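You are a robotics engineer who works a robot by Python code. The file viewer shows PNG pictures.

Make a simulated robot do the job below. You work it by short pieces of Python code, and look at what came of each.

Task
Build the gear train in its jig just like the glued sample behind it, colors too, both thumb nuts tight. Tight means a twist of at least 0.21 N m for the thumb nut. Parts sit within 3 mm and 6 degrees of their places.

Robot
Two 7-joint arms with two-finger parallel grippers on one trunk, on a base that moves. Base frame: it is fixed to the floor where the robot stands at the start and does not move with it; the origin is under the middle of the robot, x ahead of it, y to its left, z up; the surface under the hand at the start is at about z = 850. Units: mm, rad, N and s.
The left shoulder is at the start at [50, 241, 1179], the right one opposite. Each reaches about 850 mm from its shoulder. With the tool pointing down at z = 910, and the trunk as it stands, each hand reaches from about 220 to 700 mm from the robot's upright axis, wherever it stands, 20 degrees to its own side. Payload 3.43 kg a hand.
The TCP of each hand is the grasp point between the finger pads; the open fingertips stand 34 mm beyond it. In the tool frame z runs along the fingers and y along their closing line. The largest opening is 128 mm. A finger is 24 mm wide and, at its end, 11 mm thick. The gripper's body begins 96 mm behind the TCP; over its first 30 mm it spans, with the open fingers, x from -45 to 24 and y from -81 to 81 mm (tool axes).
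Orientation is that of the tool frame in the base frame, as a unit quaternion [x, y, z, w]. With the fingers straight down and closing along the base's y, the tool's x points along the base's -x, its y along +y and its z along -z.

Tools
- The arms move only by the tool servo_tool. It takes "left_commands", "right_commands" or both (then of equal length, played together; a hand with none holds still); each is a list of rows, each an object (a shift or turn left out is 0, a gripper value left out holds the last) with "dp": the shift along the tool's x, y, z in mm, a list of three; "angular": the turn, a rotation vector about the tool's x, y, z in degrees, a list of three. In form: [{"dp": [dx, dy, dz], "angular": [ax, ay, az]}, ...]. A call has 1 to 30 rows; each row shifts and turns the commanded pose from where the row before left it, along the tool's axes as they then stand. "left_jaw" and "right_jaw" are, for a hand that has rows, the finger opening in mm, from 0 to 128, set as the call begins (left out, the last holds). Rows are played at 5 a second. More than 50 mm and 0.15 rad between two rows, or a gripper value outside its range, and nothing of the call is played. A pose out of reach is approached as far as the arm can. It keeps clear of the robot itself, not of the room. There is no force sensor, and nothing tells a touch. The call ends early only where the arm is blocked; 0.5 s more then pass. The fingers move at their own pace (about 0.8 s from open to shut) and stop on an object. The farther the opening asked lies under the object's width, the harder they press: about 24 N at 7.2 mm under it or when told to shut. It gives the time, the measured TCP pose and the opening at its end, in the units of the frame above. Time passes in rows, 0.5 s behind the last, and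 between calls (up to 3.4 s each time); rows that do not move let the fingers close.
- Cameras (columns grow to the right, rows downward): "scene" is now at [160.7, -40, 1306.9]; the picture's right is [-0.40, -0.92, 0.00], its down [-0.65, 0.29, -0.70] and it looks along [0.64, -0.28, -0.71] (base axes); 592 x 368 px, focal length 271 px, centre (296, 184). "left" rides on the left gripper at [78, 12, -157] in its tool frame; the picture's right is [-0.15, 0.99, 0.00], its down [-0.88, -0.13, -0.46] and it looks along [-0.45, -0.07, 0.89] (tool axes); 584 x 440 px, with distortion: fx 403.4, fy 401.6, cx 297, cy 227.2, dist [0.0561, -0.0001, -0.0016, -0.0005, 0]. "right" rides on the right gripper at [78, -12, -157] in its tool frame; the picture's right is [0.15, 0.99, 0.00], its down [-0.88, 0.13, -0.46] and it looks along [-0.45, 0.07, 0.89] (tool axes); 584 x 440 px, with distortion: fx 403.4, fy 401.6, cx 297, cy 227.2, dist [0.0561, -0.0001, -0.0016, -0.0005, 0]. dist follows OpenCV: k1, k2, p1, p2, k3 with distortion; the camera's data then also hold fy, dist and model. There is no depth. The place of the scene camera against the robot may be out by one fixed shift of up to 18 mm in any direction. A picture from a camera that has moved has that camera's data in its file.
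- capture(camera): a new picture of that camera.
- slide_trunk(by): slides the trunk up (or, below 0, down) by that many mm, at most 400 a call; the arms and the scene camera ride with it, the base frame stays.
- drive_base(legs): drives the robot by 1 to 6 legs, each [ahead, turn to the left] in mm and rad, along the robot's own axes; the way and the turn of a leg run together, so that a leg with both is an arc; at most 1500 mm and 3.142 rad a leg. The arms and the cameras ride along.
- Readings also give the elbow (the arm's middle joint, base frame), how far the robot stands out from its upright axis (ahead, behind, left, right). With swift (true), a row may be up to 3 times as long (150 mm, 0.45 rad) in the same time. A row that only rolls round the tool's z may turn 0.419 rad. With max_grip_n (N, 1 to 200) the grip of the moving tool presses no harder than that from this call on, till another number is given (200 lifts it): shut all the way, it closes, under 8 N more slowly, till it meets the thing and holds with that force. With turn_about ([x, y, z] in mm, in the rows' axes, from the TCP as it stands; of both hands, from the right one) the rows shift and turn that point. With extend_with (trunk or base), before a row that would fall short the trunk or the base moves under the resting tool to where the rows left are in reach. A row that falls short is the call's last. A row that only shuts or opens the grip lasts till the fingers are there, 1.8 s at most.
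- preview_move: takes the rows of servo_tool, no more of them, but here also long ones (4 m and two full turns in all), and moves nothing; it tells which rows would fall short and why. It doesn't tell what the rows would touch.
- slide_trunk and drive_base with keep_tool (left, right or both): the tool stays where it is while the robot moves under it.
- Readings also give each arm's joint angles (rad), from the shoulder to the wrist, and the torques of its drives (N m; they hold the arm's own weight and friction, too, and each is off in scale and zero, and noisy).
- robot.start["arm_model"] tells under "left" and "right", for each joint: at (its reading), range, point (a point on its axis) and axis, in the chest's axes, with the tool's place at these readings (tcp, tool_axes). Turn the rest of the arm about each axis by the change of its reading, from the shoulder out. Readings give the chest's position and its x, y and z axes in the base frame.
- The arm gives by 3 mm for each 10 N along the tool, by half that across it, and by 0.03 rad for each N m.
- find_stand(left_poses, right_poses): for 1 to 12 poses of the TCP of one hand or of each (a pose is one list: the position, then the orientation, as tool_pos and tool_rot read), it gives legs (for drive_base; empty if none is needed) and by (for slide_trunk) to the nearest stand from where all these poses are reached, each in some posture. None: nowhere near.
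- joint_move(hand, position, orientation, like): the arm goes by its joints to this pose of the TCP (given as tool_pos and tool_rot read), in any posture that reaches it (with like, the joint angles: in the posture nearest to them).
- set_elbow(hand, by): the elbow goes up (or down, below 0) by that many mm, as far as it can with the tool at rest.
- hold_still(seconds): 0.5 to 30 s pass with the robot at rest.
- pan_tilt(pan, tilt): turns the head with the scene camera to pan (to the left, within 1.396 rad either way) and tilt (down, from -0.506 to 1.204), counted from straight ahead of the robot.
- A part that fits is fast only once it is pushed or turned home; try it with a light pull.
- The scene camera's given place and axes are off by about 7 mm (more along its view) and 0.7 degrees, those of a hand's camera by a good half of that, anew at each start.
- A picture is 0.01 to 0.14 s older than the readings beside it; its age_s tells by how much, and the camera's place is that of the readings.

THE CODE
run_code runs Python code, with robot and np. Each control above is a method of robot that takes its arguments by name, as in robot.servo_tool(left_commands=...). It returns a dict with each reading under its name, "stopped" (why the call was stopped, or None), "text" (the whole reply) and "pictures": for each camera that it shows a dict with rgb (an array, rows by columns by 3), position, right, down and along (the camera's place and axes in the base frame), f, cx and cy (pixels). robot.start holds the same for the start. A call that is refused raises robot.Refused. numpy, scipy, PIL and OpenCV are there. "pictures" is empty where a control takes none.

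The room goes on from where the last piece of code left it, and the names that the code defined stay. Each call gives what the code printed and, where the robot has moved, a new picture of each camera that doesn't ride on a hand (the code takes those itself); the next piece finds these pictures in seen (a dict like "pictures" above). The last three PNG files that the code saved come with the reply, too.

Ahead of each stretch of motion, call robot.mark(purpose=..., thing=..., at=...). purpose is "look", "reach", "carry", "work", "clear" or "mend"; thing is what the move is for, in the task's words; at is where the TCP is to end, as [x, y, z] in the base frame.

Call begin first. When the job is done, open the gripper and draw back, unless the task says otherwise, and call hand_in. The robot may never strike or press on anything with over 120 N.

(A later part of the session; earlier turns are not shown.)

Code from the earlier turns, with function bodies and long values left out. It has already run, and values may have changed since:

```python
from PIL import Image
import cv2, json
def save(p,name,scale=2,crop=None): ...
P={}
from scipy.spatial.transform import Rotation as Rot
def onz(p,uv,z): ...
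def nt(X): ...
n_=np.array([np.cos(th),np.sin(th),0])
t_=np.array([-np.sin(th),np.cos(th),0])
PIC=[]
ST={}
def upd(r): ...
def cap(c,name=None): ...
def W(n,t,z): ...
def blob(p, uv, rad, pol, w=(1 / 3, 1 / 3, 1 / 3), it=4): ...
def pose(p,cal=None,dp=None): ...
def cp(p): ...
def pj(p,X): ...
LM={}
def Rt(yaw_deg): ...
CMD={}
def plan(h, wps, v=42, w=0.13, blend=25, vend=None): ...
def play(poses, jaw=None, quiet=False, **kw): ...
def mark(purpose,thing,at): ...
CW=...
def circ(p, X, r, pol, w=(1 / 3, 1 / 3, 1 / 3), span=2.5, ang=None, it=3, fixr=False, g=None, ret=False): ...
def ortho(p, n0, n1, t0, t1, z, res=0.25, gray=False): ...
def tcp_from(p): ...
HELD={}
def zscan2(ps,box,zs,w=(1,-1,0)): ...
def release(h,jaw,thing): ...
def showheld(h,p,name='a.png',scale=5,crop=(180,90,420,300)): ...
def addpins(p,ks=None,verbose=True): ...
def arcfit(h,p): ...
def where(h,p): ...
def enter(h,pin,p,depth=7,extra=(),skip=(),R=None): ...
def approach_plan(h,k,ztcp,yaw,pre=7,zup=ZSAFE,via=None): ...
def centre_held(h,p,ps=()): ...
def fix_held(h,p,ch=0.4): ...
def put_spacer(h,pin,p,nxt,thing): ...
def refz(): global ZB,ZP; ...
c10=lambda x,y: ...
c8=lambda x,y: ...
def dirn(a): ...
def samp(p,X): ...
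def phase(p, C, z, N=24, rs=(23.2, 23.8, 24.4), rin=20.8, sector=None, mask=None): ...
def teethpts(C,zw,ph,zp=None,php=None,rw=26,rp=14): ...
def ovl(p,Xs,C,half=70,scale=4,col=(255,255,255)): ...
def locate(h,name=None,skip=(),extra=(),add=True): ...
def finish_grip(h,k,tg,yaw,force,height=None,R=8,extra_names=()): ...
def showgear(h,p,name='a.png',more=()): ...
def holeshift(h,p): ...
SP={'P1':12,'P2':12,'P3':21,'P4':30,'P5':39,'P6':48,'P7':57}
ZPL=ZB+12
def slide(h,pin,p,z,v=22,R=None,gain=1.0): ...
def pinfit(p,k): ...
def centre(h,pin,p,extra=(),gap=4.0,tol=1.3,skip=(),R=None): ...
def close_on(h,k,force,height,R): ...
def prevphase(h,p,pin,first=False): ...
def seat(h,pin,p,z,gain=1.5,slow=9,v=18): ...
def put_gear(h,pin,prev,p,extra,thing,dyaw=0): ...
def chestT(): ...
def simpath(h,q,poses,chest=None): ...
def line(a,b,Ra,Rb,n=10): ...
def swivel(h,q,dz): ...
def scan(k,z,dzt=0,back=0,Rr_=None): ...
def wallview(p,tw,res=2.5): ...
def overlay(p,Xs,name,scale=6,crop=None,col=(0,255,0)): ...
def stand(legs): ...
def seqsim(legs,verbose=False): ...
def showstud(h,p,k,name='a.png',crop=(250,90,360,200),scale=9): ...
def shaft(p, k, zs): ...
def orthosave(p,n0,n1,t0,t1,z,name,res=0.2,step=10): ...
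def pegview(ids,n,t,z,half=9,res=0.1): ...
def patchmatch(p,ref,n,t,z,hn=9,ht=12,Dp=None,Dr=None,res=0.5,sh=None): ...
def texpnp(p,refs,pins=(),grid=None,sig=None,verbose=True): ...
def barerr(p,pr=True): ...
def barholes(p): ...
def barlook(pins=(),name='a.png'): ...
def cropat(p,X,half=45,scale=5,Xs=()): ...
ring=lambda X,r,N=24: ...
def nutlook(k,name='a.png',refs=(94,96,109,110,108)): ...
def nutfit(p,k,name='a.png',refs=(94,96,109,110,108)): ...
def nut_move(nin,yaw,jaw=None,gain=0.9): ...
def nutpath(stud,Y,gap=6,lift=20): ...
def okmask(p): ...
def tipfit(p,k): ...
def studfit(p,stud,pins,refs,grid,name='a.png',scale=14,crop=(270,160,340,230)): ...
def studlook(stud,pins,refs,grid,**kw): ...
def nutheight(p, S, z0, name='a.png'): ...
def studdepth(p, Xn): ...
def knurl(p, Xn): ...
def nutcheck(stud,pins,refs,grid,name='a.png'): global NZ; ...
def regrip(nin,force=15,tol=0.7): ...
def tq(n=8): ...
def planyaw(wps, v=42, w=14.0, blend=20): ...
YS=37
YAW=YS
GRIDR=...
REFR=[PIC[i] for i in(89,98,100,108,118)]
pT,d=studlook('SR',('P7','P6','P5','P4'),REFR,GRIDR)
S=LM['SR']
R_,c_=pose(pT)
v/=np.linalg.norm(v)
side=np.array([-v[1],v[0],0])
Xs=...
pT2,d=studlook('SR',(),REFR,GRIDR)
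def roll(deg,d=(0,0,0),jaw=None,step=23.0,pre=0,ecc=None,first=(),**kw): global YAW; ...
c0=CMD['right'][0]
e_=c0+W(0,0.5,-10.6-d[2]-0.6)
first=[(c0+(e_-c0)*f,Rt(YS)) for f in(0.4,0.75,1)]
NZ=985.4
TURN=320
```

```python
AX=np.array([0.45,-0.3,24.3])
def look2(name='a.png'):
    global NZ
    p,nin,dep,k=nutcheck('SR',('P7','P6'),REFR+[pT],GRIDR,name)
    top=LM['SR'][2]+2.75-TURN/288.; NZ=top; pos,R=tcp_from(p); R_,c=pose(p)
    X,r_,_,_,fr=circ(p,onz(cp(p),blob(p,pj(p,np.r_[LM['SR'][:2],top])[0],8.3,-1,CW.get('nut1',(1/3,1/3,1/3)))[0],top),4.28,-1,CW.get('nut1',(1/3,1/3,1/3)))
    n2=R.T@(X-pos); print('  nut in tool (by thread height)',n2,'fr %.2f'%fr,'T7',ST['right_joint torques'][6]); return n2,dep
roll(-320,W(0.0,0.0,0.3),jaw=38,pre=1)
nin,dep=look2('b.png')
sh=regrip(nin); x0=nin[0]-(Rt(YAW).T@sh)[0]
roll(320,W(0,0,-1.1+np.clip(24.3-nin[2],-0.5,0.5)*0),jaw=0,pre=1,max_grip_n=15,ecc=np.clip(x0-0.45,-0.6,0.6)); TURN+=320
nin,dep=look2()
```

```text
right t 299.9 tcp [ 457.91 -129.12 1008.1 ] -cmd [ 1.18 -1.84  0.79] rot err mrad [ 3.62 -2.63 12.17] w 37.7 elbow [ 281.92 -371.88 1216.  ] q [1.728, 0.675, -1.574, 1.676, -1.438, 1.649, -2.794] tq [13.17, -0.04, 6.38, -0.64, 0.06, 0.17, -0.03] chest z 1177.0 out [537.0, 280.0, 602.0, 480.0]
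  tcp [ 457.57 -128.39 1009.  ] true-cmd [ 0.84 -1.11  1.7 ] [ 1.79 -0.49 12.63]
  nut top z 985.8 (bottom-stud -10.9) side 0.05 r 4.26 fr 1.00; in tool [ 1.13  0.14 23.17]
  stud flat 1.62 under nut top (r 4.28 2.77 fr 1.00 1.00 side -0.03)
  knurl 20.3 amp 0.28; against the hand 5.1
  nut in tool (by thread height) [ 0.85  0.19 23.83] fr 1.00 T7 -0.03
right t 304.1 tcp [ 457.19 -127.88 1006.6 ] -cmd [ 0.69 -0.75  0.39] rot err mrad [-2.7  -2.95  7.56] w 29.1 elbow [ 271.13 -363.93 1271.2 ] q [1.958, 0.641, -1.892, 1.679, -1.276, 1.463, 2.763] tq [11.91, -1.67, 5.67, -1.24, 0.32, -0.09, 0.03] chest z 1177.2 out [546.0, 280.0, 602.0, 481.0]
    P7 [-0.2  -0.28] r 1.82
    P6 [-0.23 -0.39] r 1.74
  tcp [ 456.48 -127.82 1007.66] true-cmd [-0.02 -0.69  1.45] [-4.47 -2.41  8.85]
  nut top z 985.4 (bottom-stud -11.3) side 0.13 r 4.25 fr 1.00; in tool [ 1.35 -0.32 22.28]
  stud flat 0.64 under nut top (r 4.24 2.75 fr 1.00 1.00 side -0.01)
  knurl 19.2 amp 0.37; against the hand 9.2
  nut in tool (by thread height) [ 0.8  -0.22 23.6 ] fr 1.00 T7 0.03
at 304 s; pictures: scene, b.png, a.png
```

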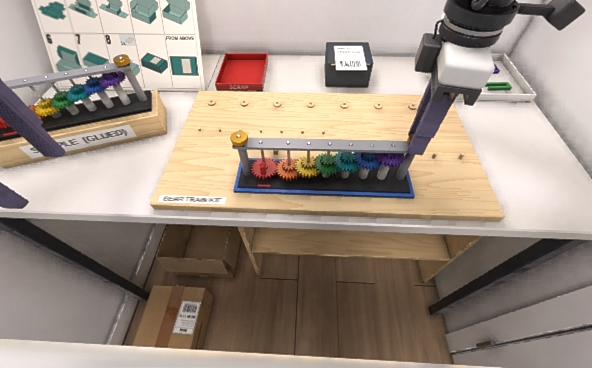

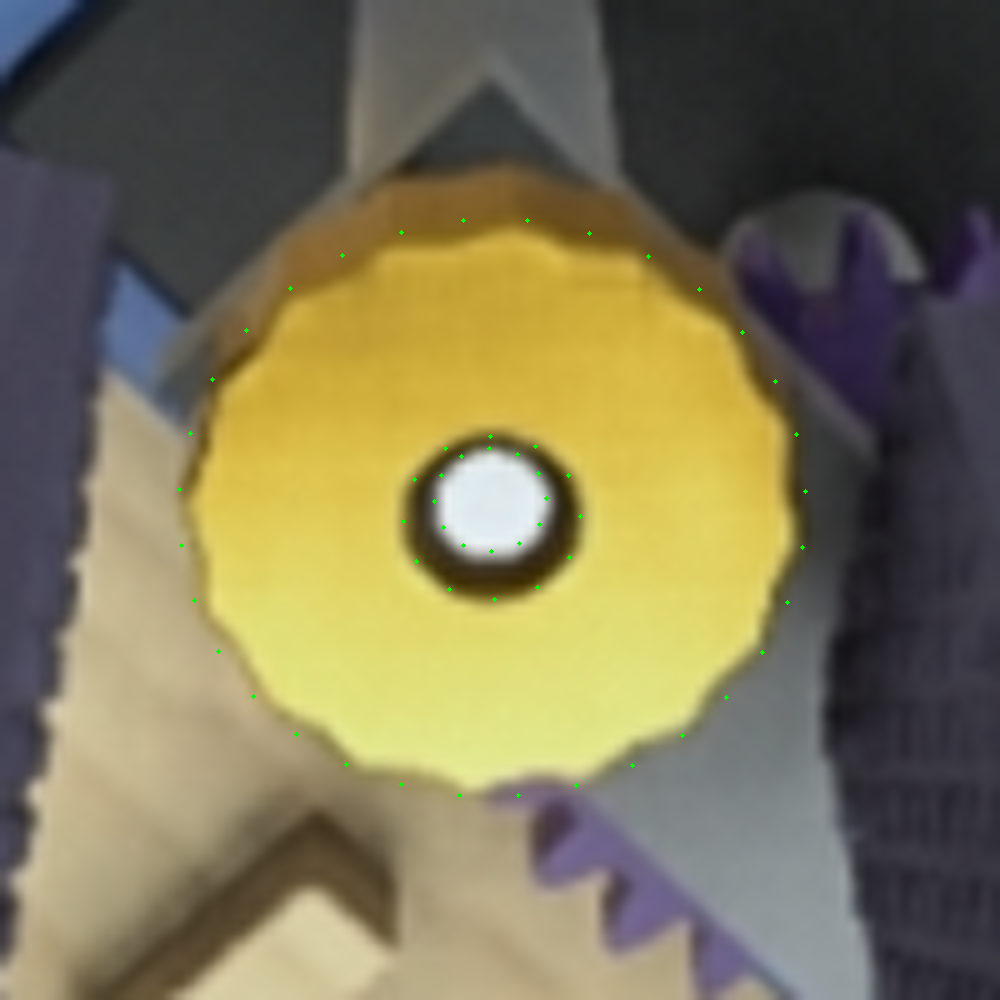

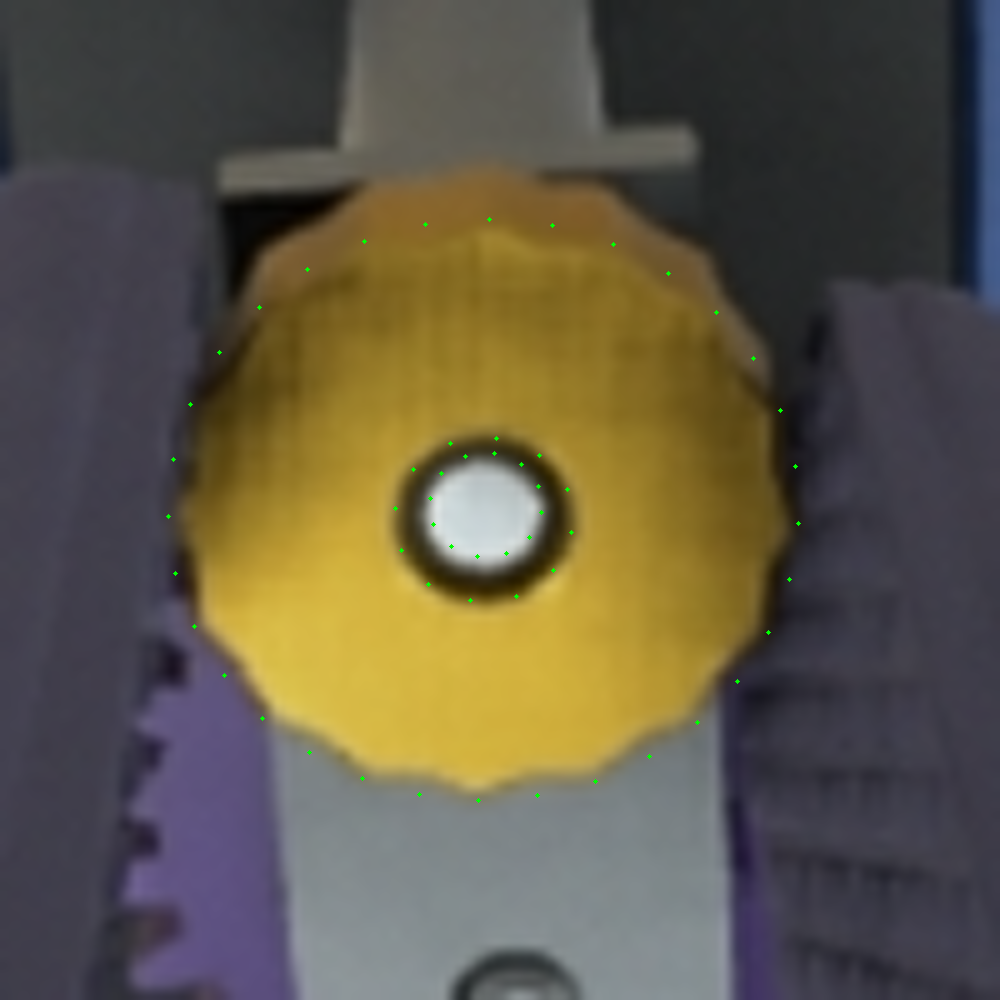

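```python
for s in range(2):
    roll(-320,W(-0.1,0.0,0.4),jaw=38,pre=1)
    nin,dep=look2('b.png')
    sh=regrip(nin,tol=0.9); x0=nin[0]-(Rt(YAW).T@sh)[0]
    roll(320,W(0,0,-1.1),jaw=0,pre=1,max_grip_n=15,ecc=np.clip(x0-0.45,-0.6,0.6)); TURN+=320
    nin,dep=look2()
    if abs(ST['right_joint torques'][6])>0.17 or abs(dep-(2.75-TURN/288))>0.5: print('check'); break
print(TURN)
```

```text
right t 308.1 tcp [ 457.95 -127.95 1006.8 ] -cmd [ 1.55 -0.82  0.19] rot err mrad [-3.62  2.62 14.14] w 38.2 elbow [ 279.75 -369.43 1216.3 ] q [1.719, 0.668, -1.566, 1.674, -1.445, 1.66, -2.789] tq [13.56, -0.96, 6.33, -0.38, -0.05, 0.12, 0.07] chest z 1177.8 out [537.0, 280.0, 602.0, 479.0]
  tcp [ 456.98 -127.83 1008.25] true-cmd [ 0.57 -0.7   1.65] [-4.15  2.07 12.88]
  nut top z 984.5 (bottom-stud -12.2) side 0.02 r 4.27 fr 1.00; in tool [ 0.86 -0.63 23.71]
  stud flat 0.65 under nut top (r 4.26 2.81 fr 1.00 1.00 side 0.02)
  knurl 17.6 amp 0.24; against the hand 2.4
  nut in tool (by thread height) [ 0.66 -0.59 24.2 ] fr 1.00 T7 0.07
right t 312.2 tcp [ 457.26 -128.07 1005.9 ] -cmd [ 0.97 -1.02  0.39] rot err mrad [-5.77  2.58  3.09] w 29.1 elbow [ 275.   -362.25 1268.6 ] q [1.963, 0.639, -1.895, 1.674, -1.269, 1.464, 2.765] tq [10.75, -0.99, 5.99, -1.06, 0.13, -0.2, -0.07] chest z 1176.4 out [547.0, 280.0, 602.0, 480.0]
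    P7 [-0.27 -0.35] r 1.87
    P6 [-0.3  -0.42] r 1.83
  tcp [ 456.57 -127.9  1007.22] true-cmd [ 0.29 -0.85  1.72] [-5.81  0.98  0.46]
  nut top z 984.2 (bottom-stud -12.5) side 0.22 r 4.29 fr 1.00; in tool [ 1.28 -0.32 23.03]
  stud flat -0.66 under nut top (r 4.29 2.75 fr 1.00 1.00 side -0.02)
  knurl 14.4 amp 0.17; against the hand 4.9
  nut in tool (by thread height) [ 0.77 -0.22 24.28] fr 1.00 T7 -0.07
right t 316.3 tcp [ 456.78 -128.22 1004.7 ] -cmd [ 0.6  -1.17 -1.21] rot err mrad [-0.92  1.77  7.89] w 38.1 elbow [ 281.33 -373.97 1215.5 ] q [1.721, 0.675, -1.576, 1.684, -1.447, 1.644, -2.784] tq [13.16, -0.78, 6.62, -1.1, 0.01, 0.09, 0.07] chest z 1178.5 out [536.0, 280.0, 602.0, 480.0]
  tcp [ 456.13 -127.83 1006.29] true-cmd [-0.06 -0.78  0.39] [-1.95 -0.77  9.83]
  nut top z 983.5 (bottom-stud -13.2) side 0.04 r 4.30 fr 1.00; in tool [ 0.26 -1.21 22.81]
  stud flat -0.57 under nut top (r 4.28 2.85 fr 1.00 1.00 side -0.04)
  knurl 13.2 amp 0.25; against the hand 20.7
  nut in tool (by thread height) [ 0.04 -1.17 23.35] fr 1.00 T7 0.07
right t 320.7 tcp [ 456.58 -129.55 1004.8 ] -cmd [ 0.16 -2.35 -0.01] rot err mrad [-4.42  4.05 10.28] w 29.4 elbow [ 272.86 -365.05 1266.3 ] q [1.951, 0.639, -1.888, 1.67, -1.274, 1.47, 2.756] tq [12.87, -2.69, 6.76, -2.1, 0.15, -1.19, 0.09] chest z 1175.2 out [547.0, 280.0, 601.0, 480.0]
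    P7 [-0.2  -0.11] r 1.82
    P6 [-0.21 -0.25] r 1.73
  tcp [ 456.51 -128.45 1004.99] true-cmd [ 0.09 -1.25  0.19] [-6.56  5.14  9.23]
  nut top z 983.3 (bottom-stud -13.5) side 0.10 r 4.30 fr 1.00; in tool [ 0.51 -0.25 21.74]
  stud flat -1.58 under nut top (r 4.30 2.75 fr 1.00 1.00 side 0.01)
  knurl 8.5 amp 0.18; against the hand 21.0
  nut in tool (by thread height) [-0.09 -0.14 23.15] fr 1.00 T7 0.09
1280
at 321 s; pictures: scene, b.png, a.png
```

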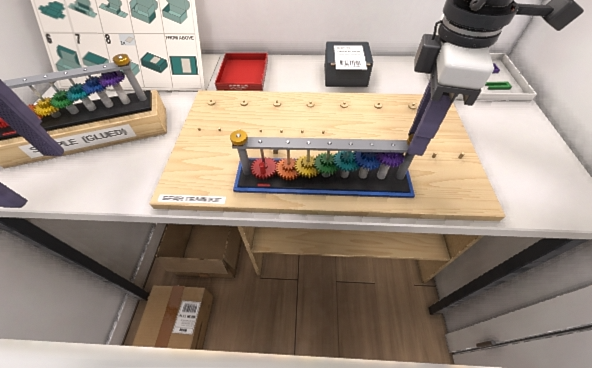

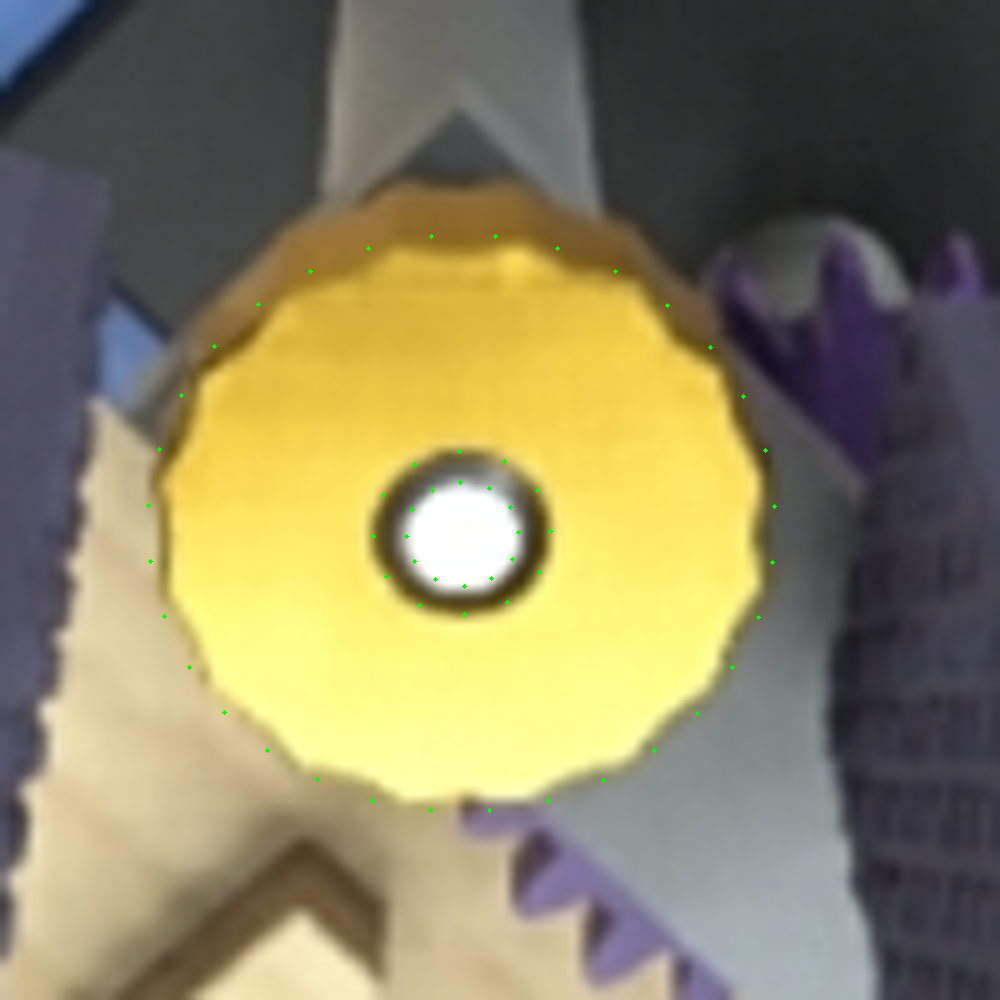

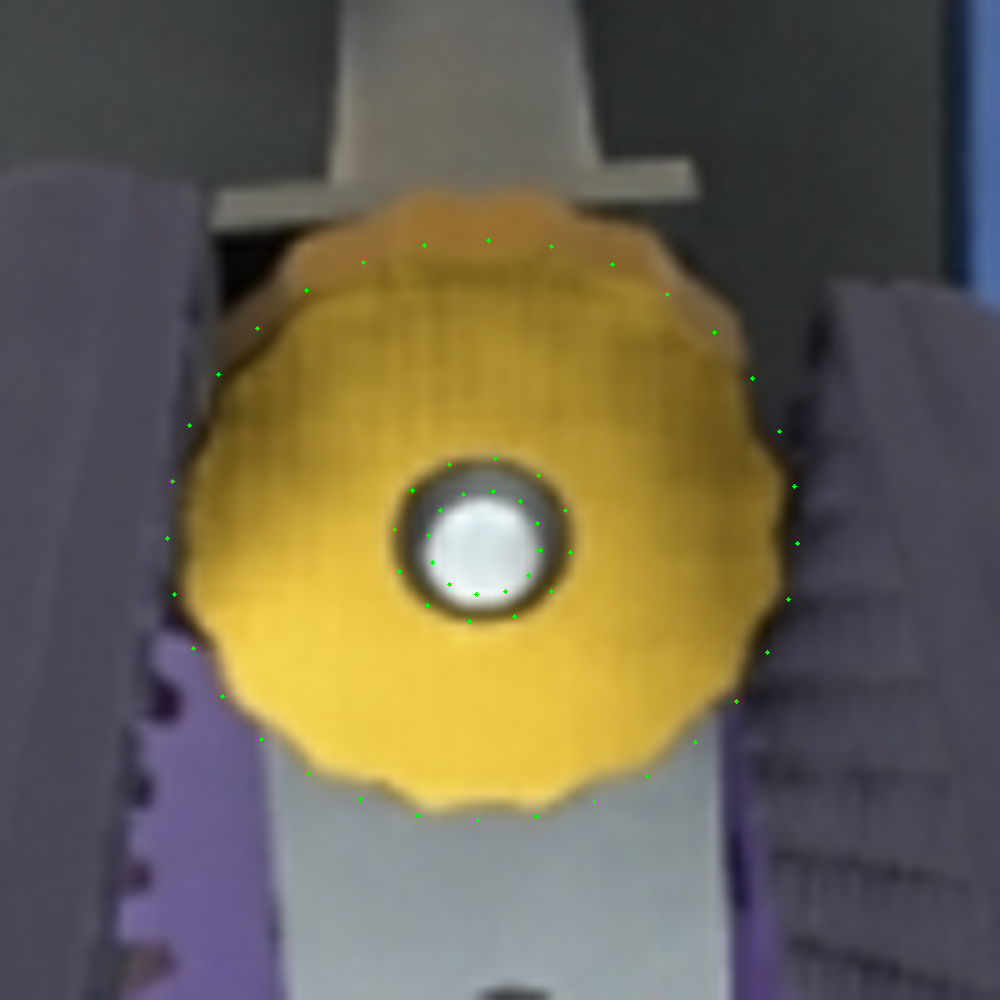

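```python
roll(-270,W(0.2,-0.2,0.9),jaw=38,pre=1)
nin,dep=look2('b.png')
sh=regrip(nin,tol=0.9); x0=nin[0]-(Rt(YAW).T@sh)[0]
roll(200,W(0,0,-0.6),jaw=0,pre=1,max_grip_n=200,ecc=np.clip(x0-0.45,-0.6,0.6)); TURN=1450
nin,dep=look2()
```

```text
right t 324.5 tcp [ 457.83 -126.93 1005.7 ] -cmd [ 1.21  0.47 -0.01] rot err mrad [ 2.08 -1.91  8.9 ] w 38.4 elbow [ 281.15 -368.87 1222.3 ] q [1.749, 0.674, -1.611, 1.679, -1.426, 1.623, -1.916] tq [12.67, -0.07, 6.77, -1.2, 0.0, -0.1, 0.03] chest z 1178.6 out [525.0, 280.0, 602.0, 481.0]
    P6 [-0.46 -0.01] r 1.94
  tcp [ 457.41 -127.74 1006.52] true-cmd [ 0.79 -0.34  0.81] [ 1.4  -2.12  6.73]
  nut top z 983.3 (bottom-stud -13.5) side 0.16 r 4.35 fr 0.96; in tool [ 1.   -1.35 23.24]
  stud flat -1.46 under nut top (r 4.31 2.78 fr 0.96 0.94 side 0.01)
  knurl 8.4 amp 0.25; against the hand 21.0
  nut in tool (by thread height) [ 0.4  -1.25 24.68] fr 0.96 T7 0.03
right t 327.6 tcp [ 457.22 -128.92 1004.6 ] -cmd [ 0.51 -1.48 -0.51] rot err mrad [-4.23 -1.46 18.31] w 28.7 elbow [ 276.47 -368.08 1252.3 ] q [1.888, 0.656, -1.799, 1.681, -1.328, 1.518, 1.548] tq [12.8, -1.58, 6.85, -1.91, 0.2, -0.55, 0.31] chest z 1176.3 out [571.0, 280.0, 601.0, 482.0]
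    P6 [-0.04 -0.24] r 1.78
  tcp [ 455.89 -128.84 1005.52] true-cmd [-0.83 -1.39  0.41] [-4.32 -0.08 15.8 ]
  nut top z 981.9 (bottom-stud -14.8) side 0.05 r 4.31 fr 1.00; in tool [ 0.73 -0.21 23.59]
  stud flat -1.92 under nut top (r 4.30 2.80 fr 1.00 1.00 side -0.02)
  knurl 7.2 amp 0.33; against the hand 16.8
  nut in tool (by thread height) [ 0.45 -0.15 24.27] fr 1.00 T7 0.31
at 328 s; pictures: scene, b.png, a.png
```

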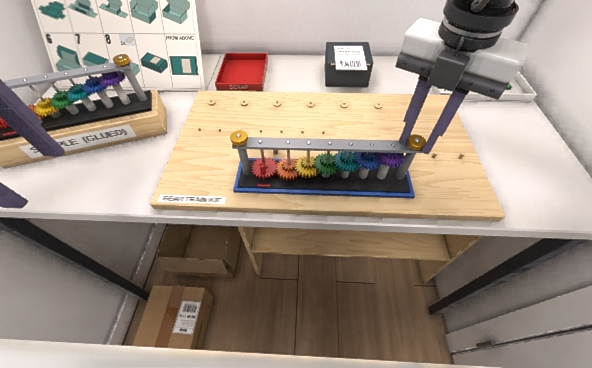

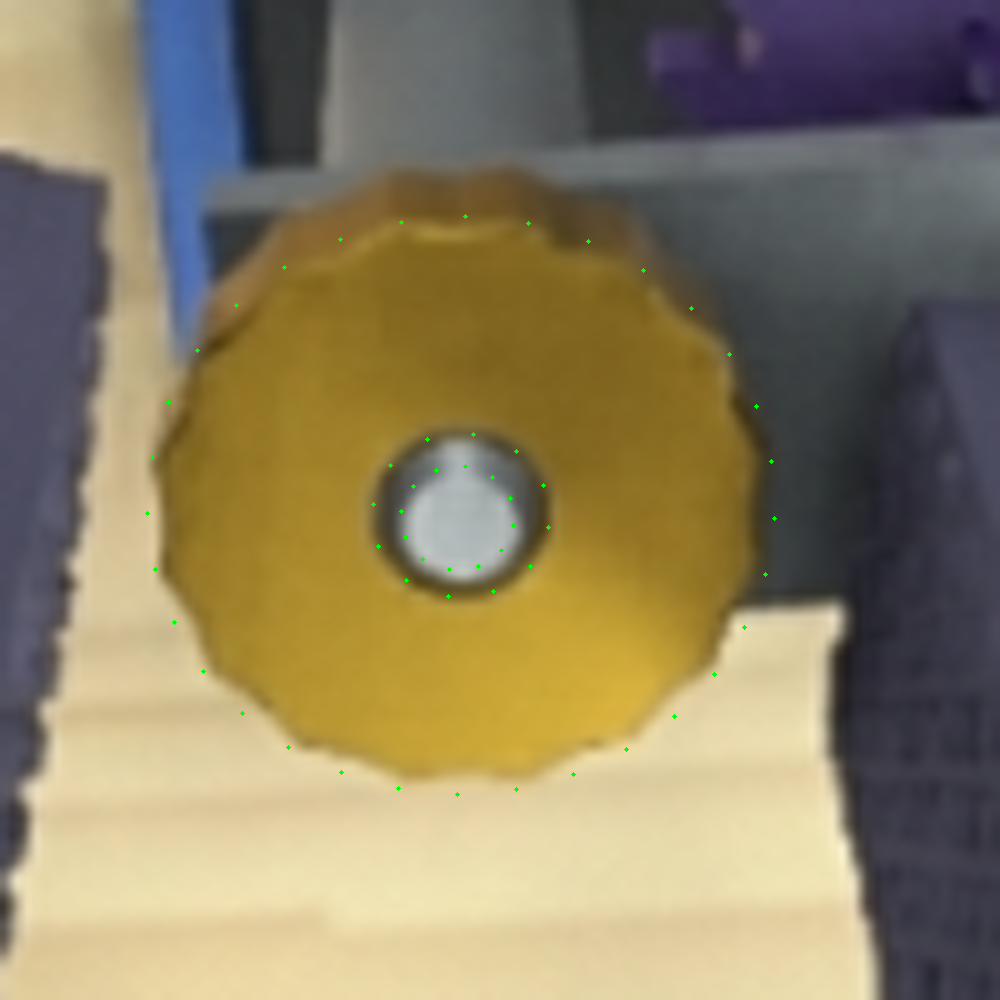

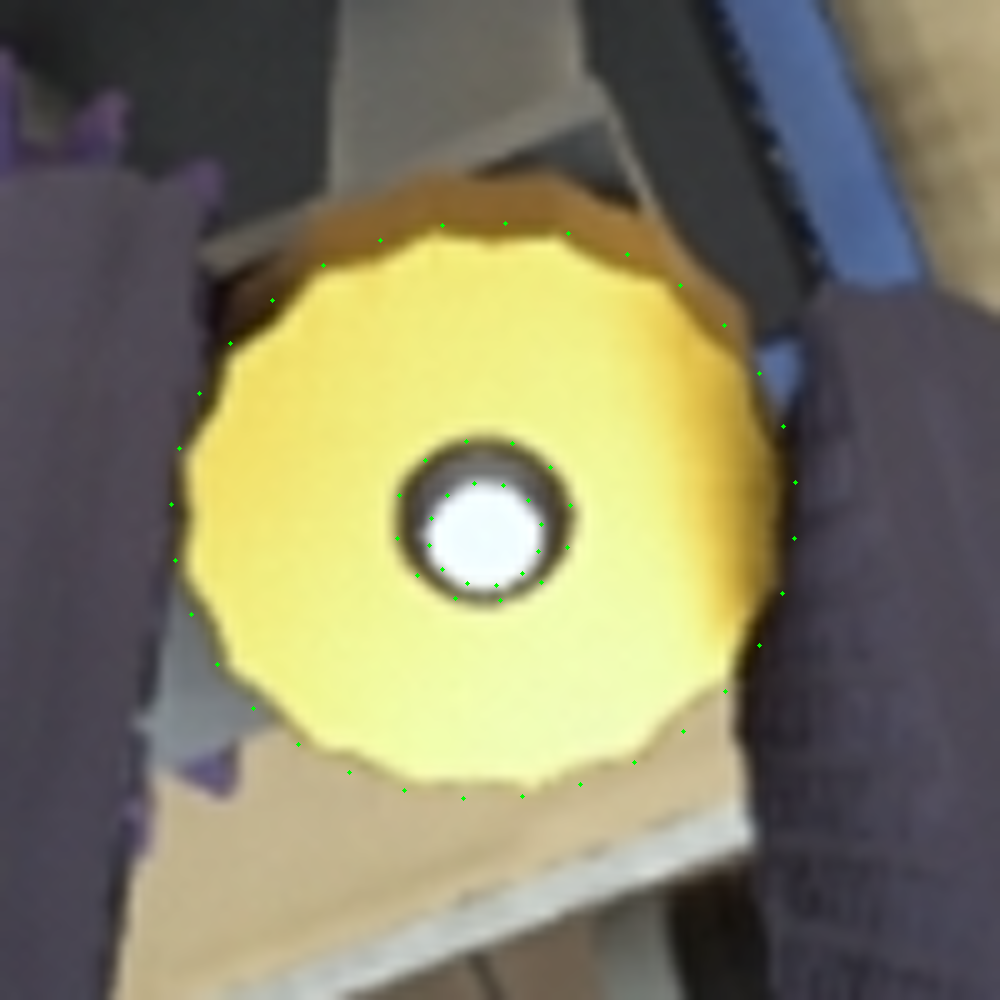

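```python
c0,R0=CMD['right']; play({'right':[(c0.copy(),Rt(YAW-11))]}); YAW-=11
nin,dep=look2()
```

```text
right t 328.4 tcp [ 457.12 -128.64 1004.6 ] -cmd [ 0.41 -1.19 -0.51] rot err mrad [-1.95  0.45  9.84] w 28.6 elbow [ 276.48 -367.45 1254.2 ] q [1.894, 0.656, -1.806, 1.682, -1.323, 1.511, 1.745] tq [12.71, -0.52, 6.58, -1.51, -0.03, -0.04, 0.21] chest z 1176.3 out [564.0, 280.0, 602.0, 482.0]
  tcp [ 455.78 -128.4  1005.38] true-cmd [-0.93 -0.95  0.27] [-3.52  0.67  9.17]
  nut top z 981.9 (bottom-stud -14.9) side 0.03 r 4.34 fr 1.00; in tool [ 0.98 -0.23 23.51]
  stud flat -1.97 under nut top (r 4.32 2.78 fr 1.00 1.00 side -0.01)
  knurl 11.2 amp 0.24; against the hand 9.7
  nut in tool (by thread height) [ 0.72 -0.18 24.13] fr 1.00 T7 0.21
at 328 s; pictures: scene, a.png
```

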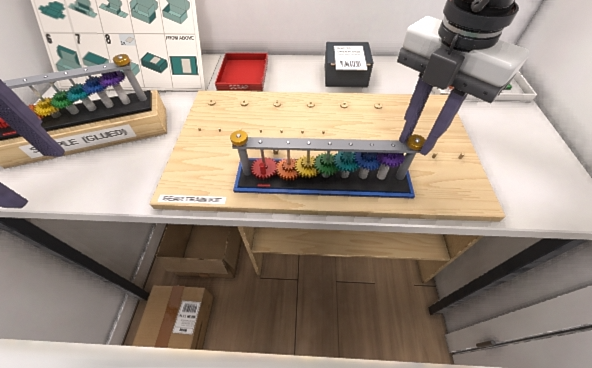

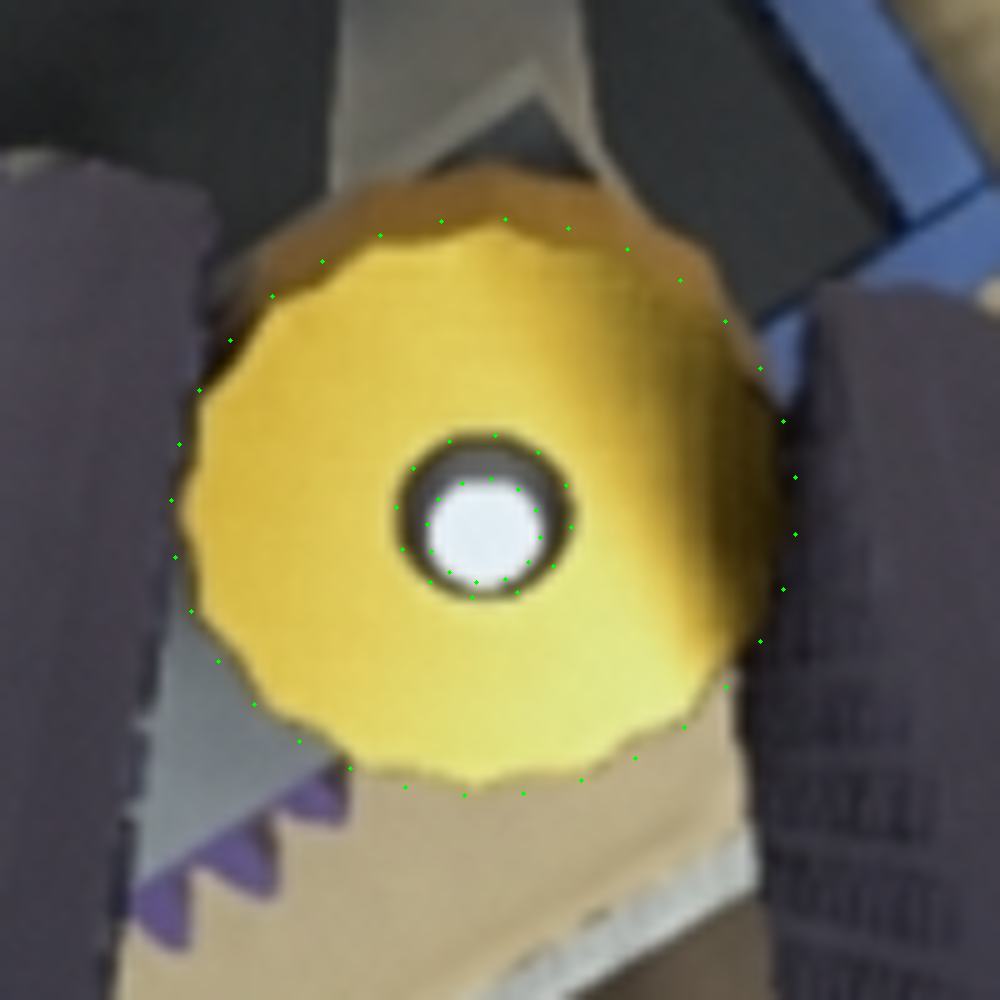

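```python
pa,pb=PIC[-2],PIC[-1]
def nutortho(p):
    top=LM['SR'][2]-1.95; X,r_,_,_,fr=circ(p,onz(cp(p),blob(p,pj(p,np.r_[LM['SR'][:2],top])[0],8.3,-1,CW.get('nut1',(1/3,1/3,1/3)))[0],top),4.28,-1,CW.get('nut1',(1/3,1/3,1/3)))
    n,t,z=nt(X); im=ortho(p,n-19,n+19,t-19,t+19,top,0.06).copy()
    for a in np.arange(0,360,22.5)+8: cv2.line(im,(int(317-215*np.sin(np.radians(a))),int(317-215*np.cos(np.radians(a)))),(int(317-235*np.sin(np.radians(a))),int(317-235*np.cos(np.radians(a)))),(255,0,0),1)
    return im
release('right',50,'thumb nut')
pc=cap('right'); pc['w']=50; pc['held']=None; pc['d']=pb['d'].copy(); pose(pc); texpnp(pc,REFR+[pT],grid=GRIDR); print(1000*nt(Rot.from_matrix(tcp_from(pc)[1]@CMD['right'][1].T).as_rotvec()))
Image.fromarray(np.hstack([nutortho(pa),nutortho(pb),nutortho(pc)])).save('a.png')
c0,R0=CMD['right']; end=W(500,-215,1110)
mark('clear','thumb nut',end)
pl=plan('right',[(c0+[0,0,42],R0),(end,R0)],v=36,blend=18)
sp=simpath('right',ST['right_joint angles'],pl); print([np.round(nt(e)).tolist() for q_,e in sp],[np.round(nt(a)).tolist() for a,b in pl])
play({'right':pl})
pF=cap('right'); save(pF,'b.png',2); sF=cap('scene'); save(sF,'c.png',3,(0,30,470,230))
```

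```text
right t 329.1 tcp [ 457.12 -128.64 1004.6 ] -cmd [ 0.41 -1.19 -0.51] rot err mrad [-1.95  0.45  9.84] w 49.7 elbow [ 276.48 -367.45 1254.2 ] q [1.894, 0.656, -1.806, 1.681, -1.323, 1.513, 1.745] tq [12.55, -0.57, 6.36, -1.37, -0.08, -0.03, -0.01] chest z 1176.4 out [564.0, 280.0, 602.0, 482.0]
  tex [89, 98, 100, 108, 118, 163] n 37 rms 0.25 pins [] d [-0.56 -1.46  0.43] [-1.37  0.66  0.71]
[-3.75  0.94  8.89]
[[273.0, -366.0, 1261.0], [269.0, -367.0, 1272.0], [262.0, -373.0, 1276.0], [258.0, -377.0, 1279.0], [256.0, -378.0, 1282.0], [255.0, -378.0, 1284.0]] [[457.0, -127.0, 1023.0], [461.0, -136.0, 1053.0], [474.0, -162.0, 1072.0], [487.0, -189.0, 1091.0], [496.0, -207.0, 1104.0], [500.0, -215.0, 1110.0]]
right t 330.7 tcp [ 501.09 -215.4  1109.2 ] -cmd [ 1.09 -0.4  -0.8 ] rot err mrad [-1.5   2.4   9.84] w 49.7 elbow [ 254.5  -376.17 1280.1 ] q [2.016, 0.7, -1.737, 1.347, -1.267, 1.766, 1.407] tq [13.63, -2.25, 5.61, -1.71, -0.19, -0.04, 0.04] chest z 1176.3 out [609.0, 280.0, 602.0, 492.0]
at 331 s; pictures: scene, a.png, b.png, c.png
```

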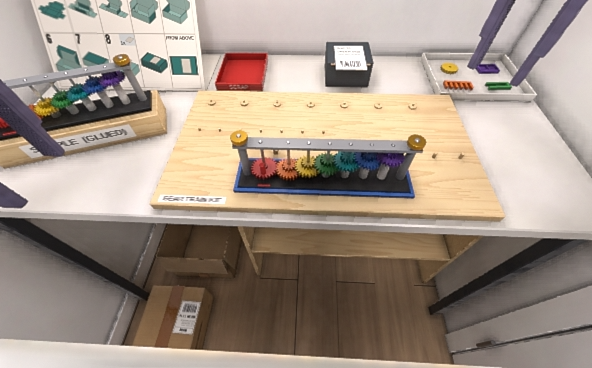

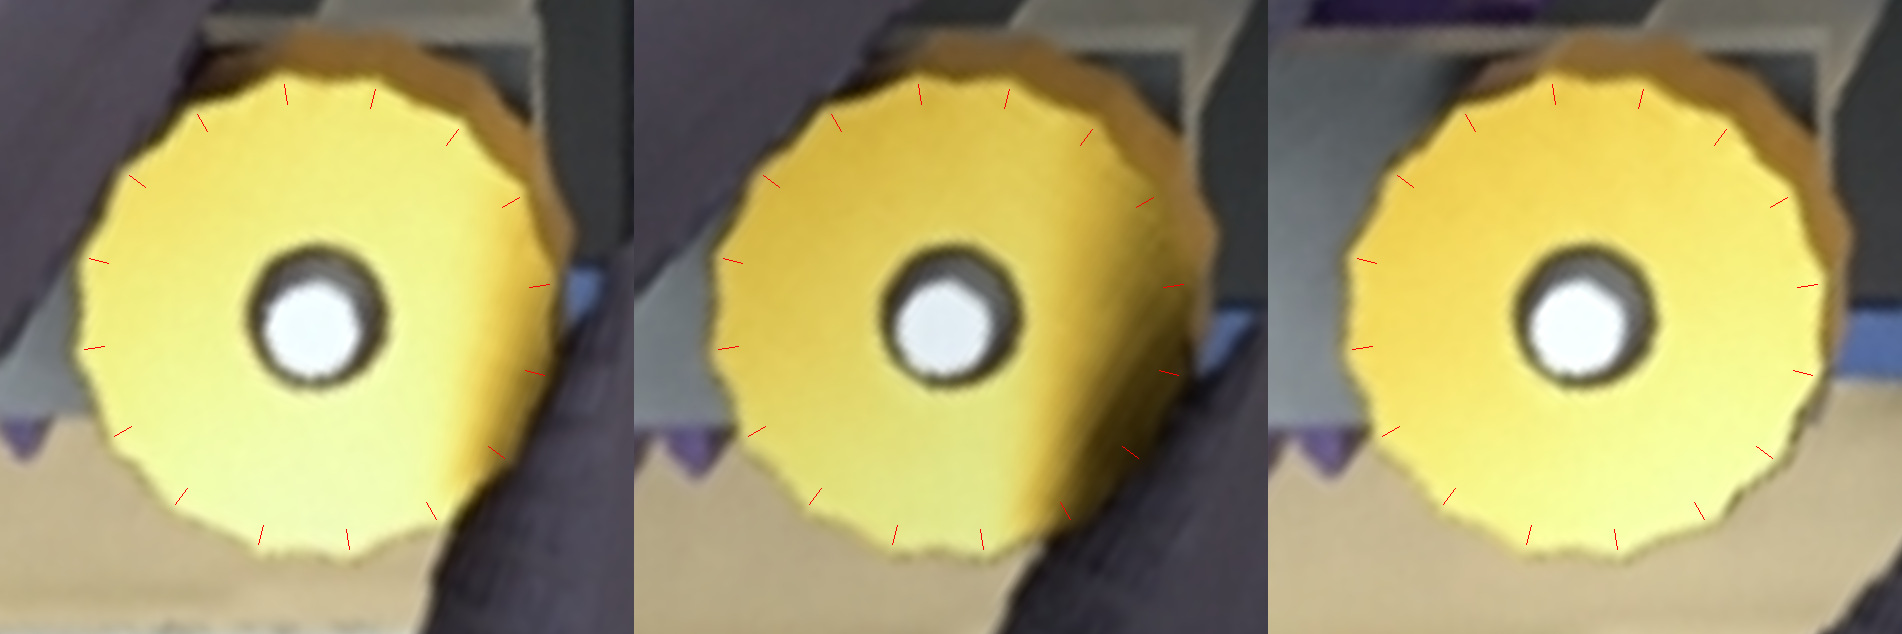

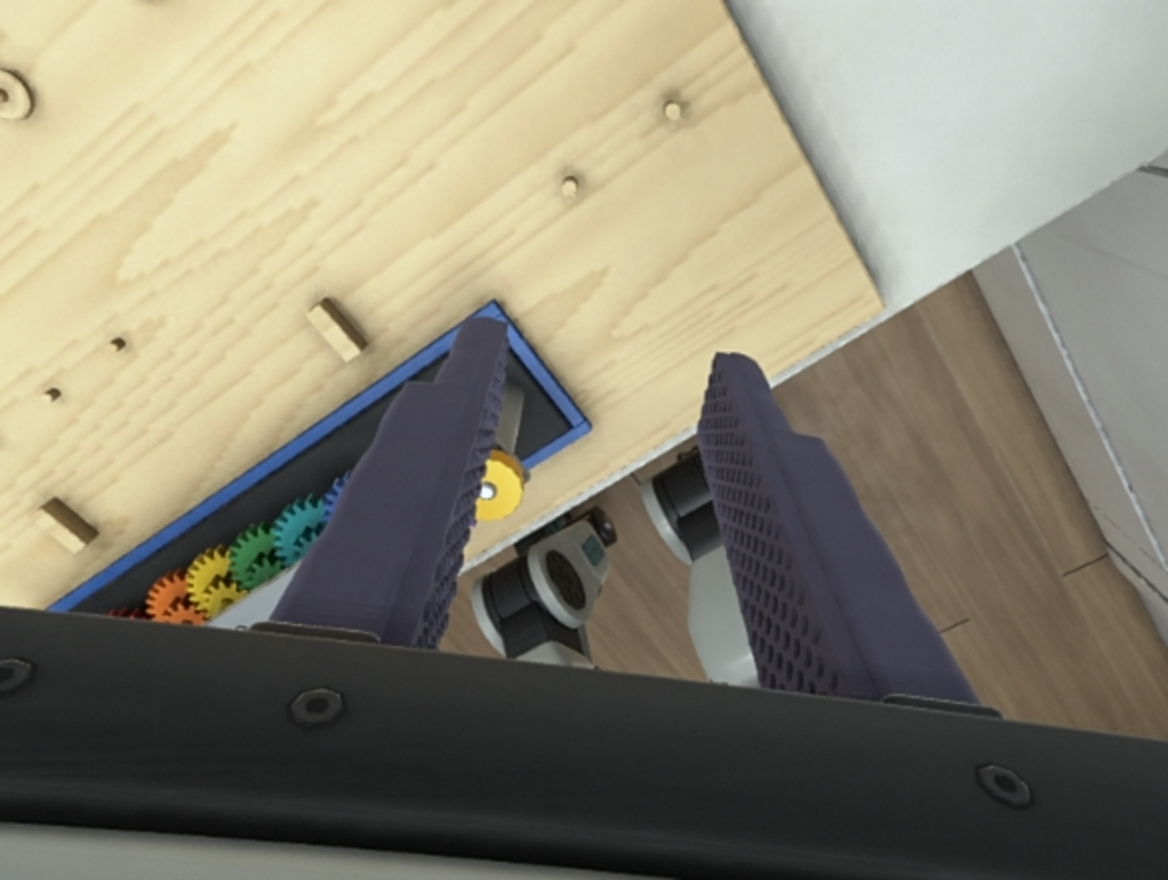

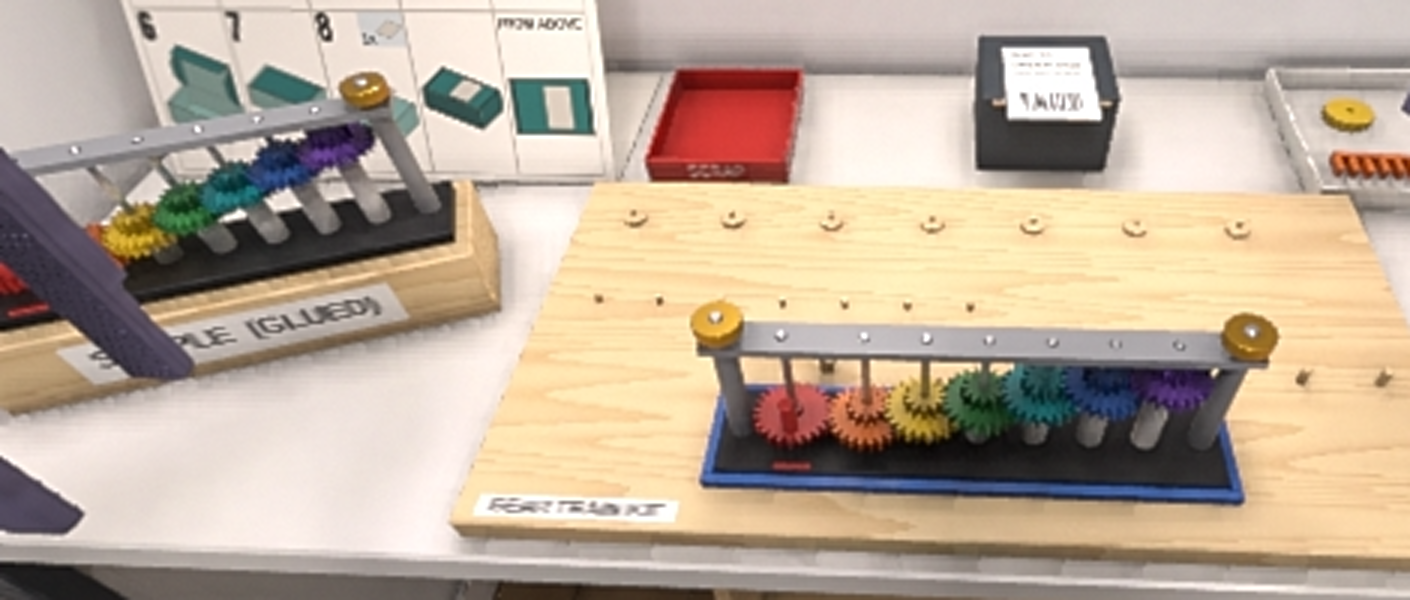

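```python
Xs=[]
for i in range(1,8):
    k='P%d'%i; Xs+=ring(np.r_[LM[k][:2],ZPL+SP[k]+6],26,48)
overlay(pT,Xs,'a.png',5,(320,140,570,380))
pF['w']=50; pF['held']=None; pF['d']=pc['d']*0.6; pose(pF); texpnp(pF,REFR+[pT],grid=GRIDR)
overlay(pF,Xs,'b.png',7,(40,215,200,330))
Image.fromarray(np.hstack([cv2.resize(P['scene']['rgb'],None,fx=1.5,fy=1.5),cv2.resize(sF['rgb'],None,fx=1.5,fy=1.5)])).save('c.png')
```

```text
tex [89, 98, 100, 108, 118, 163] n 155 rms 0.40 pins [] d [-1.16 -1.8   0.33] [-2.26  0.7   0.81]
at 331 s; pictures: a.png, b.png, c.png
```

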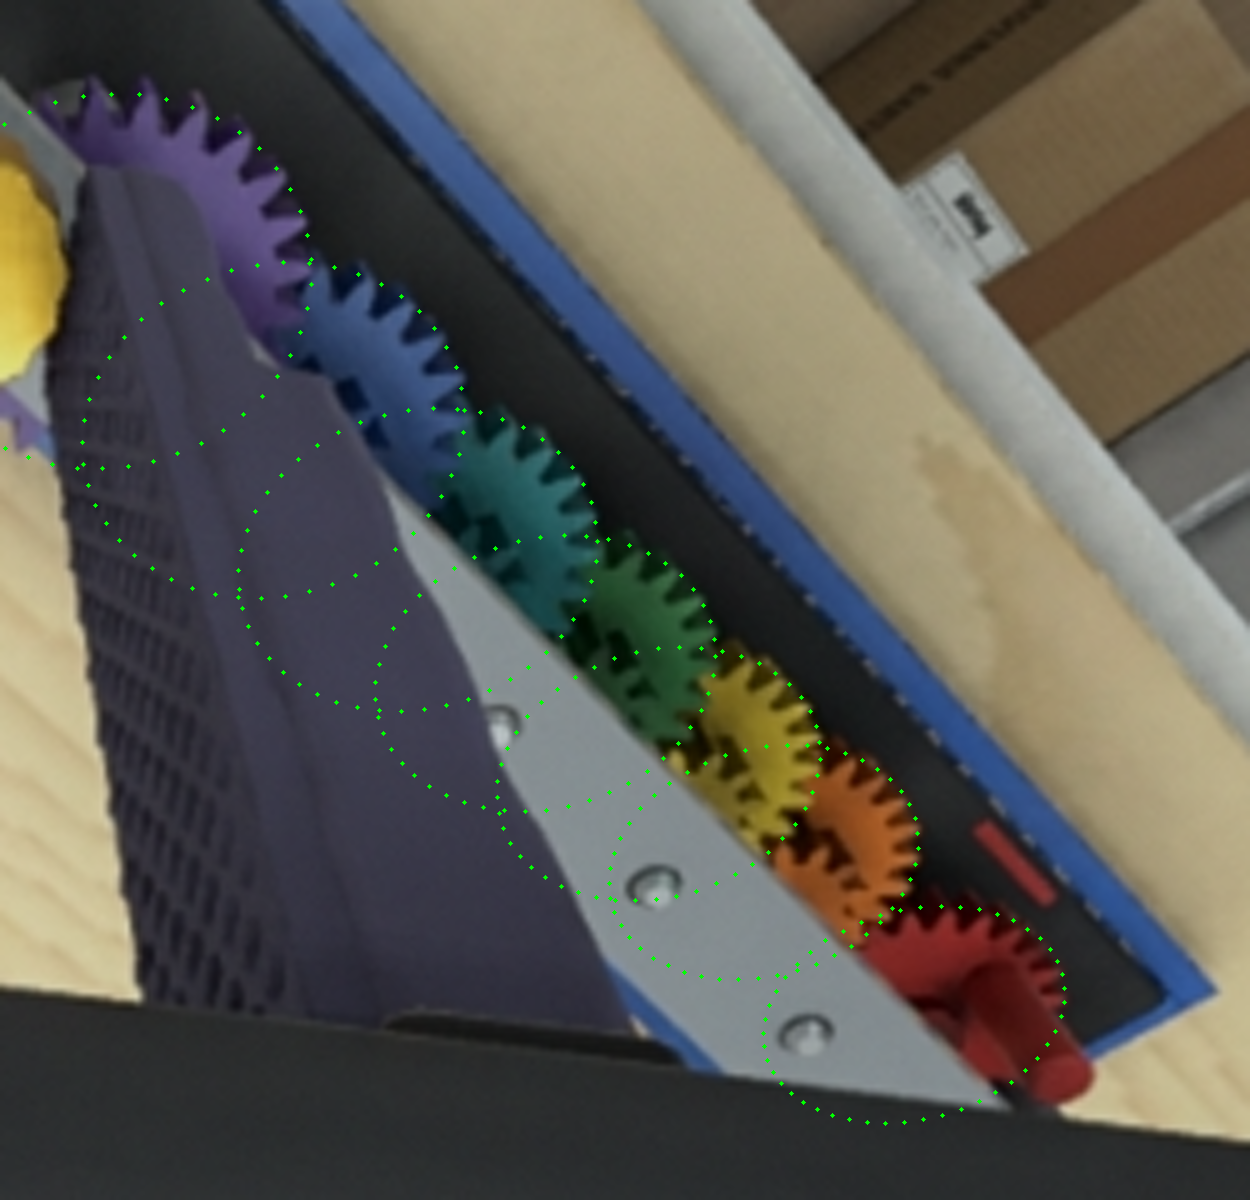

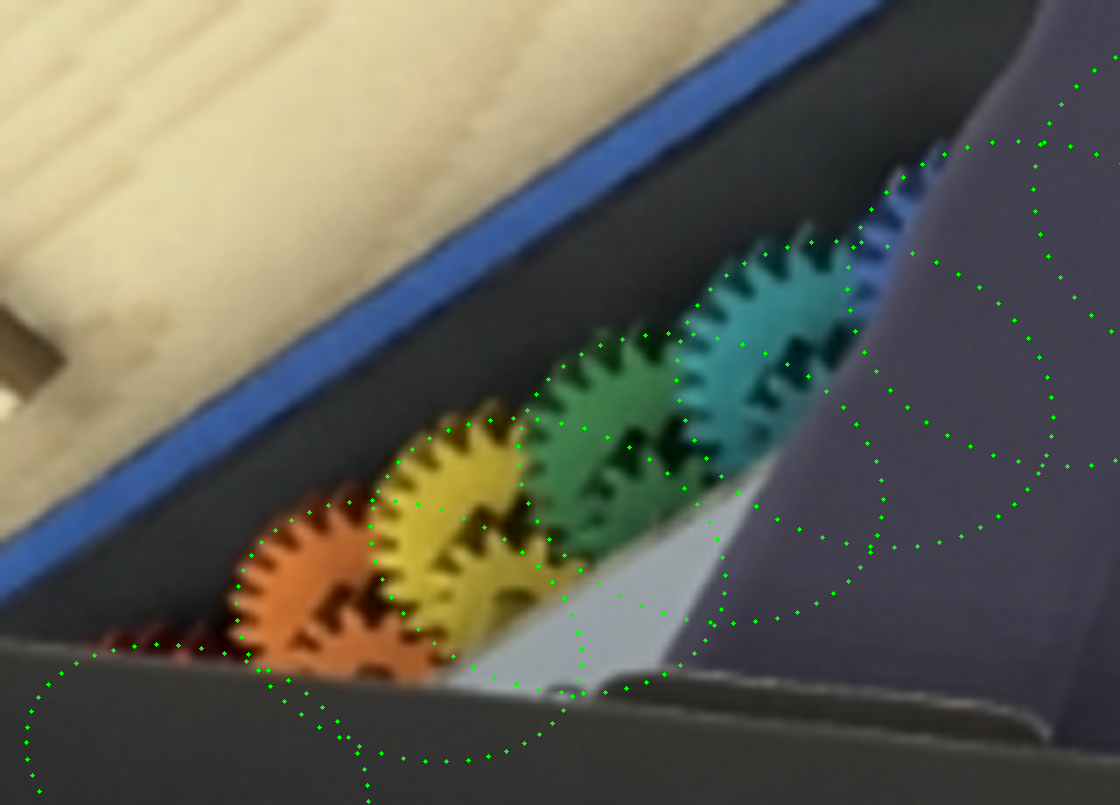

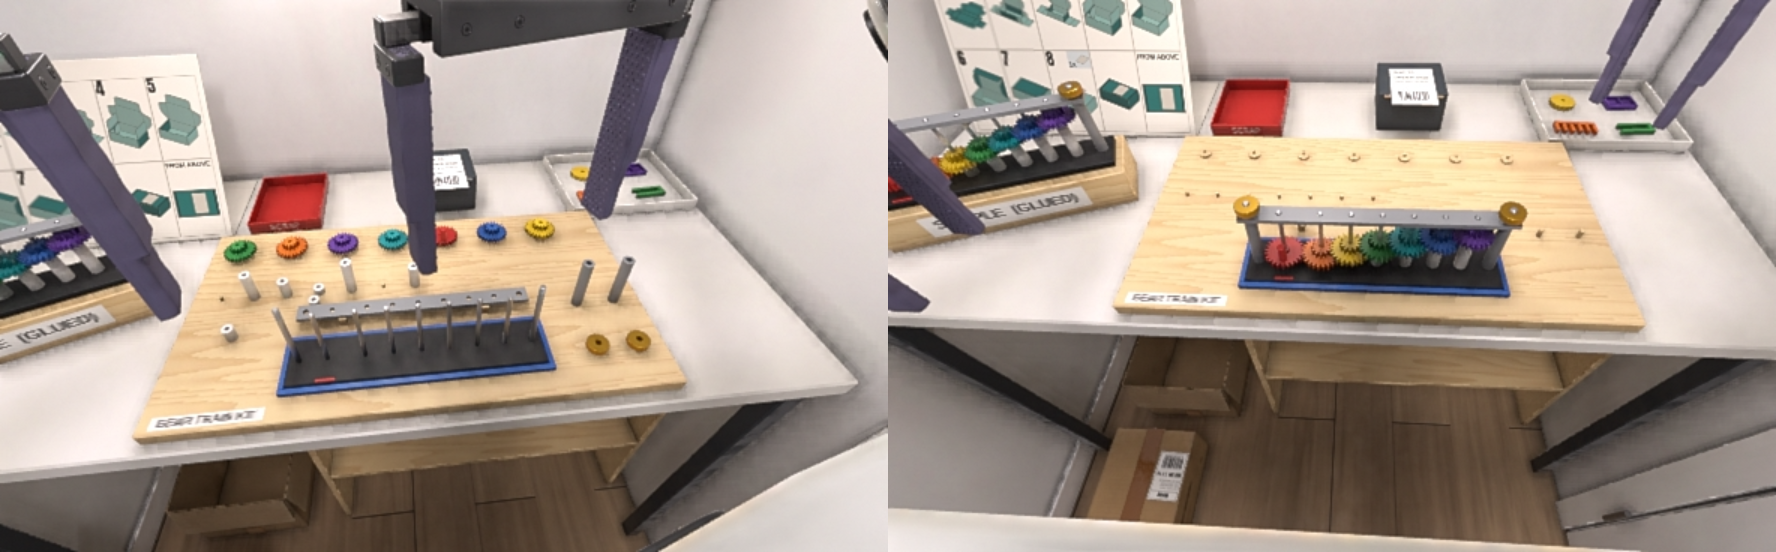

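Request:
hand_in()

```text
Handed in.
```

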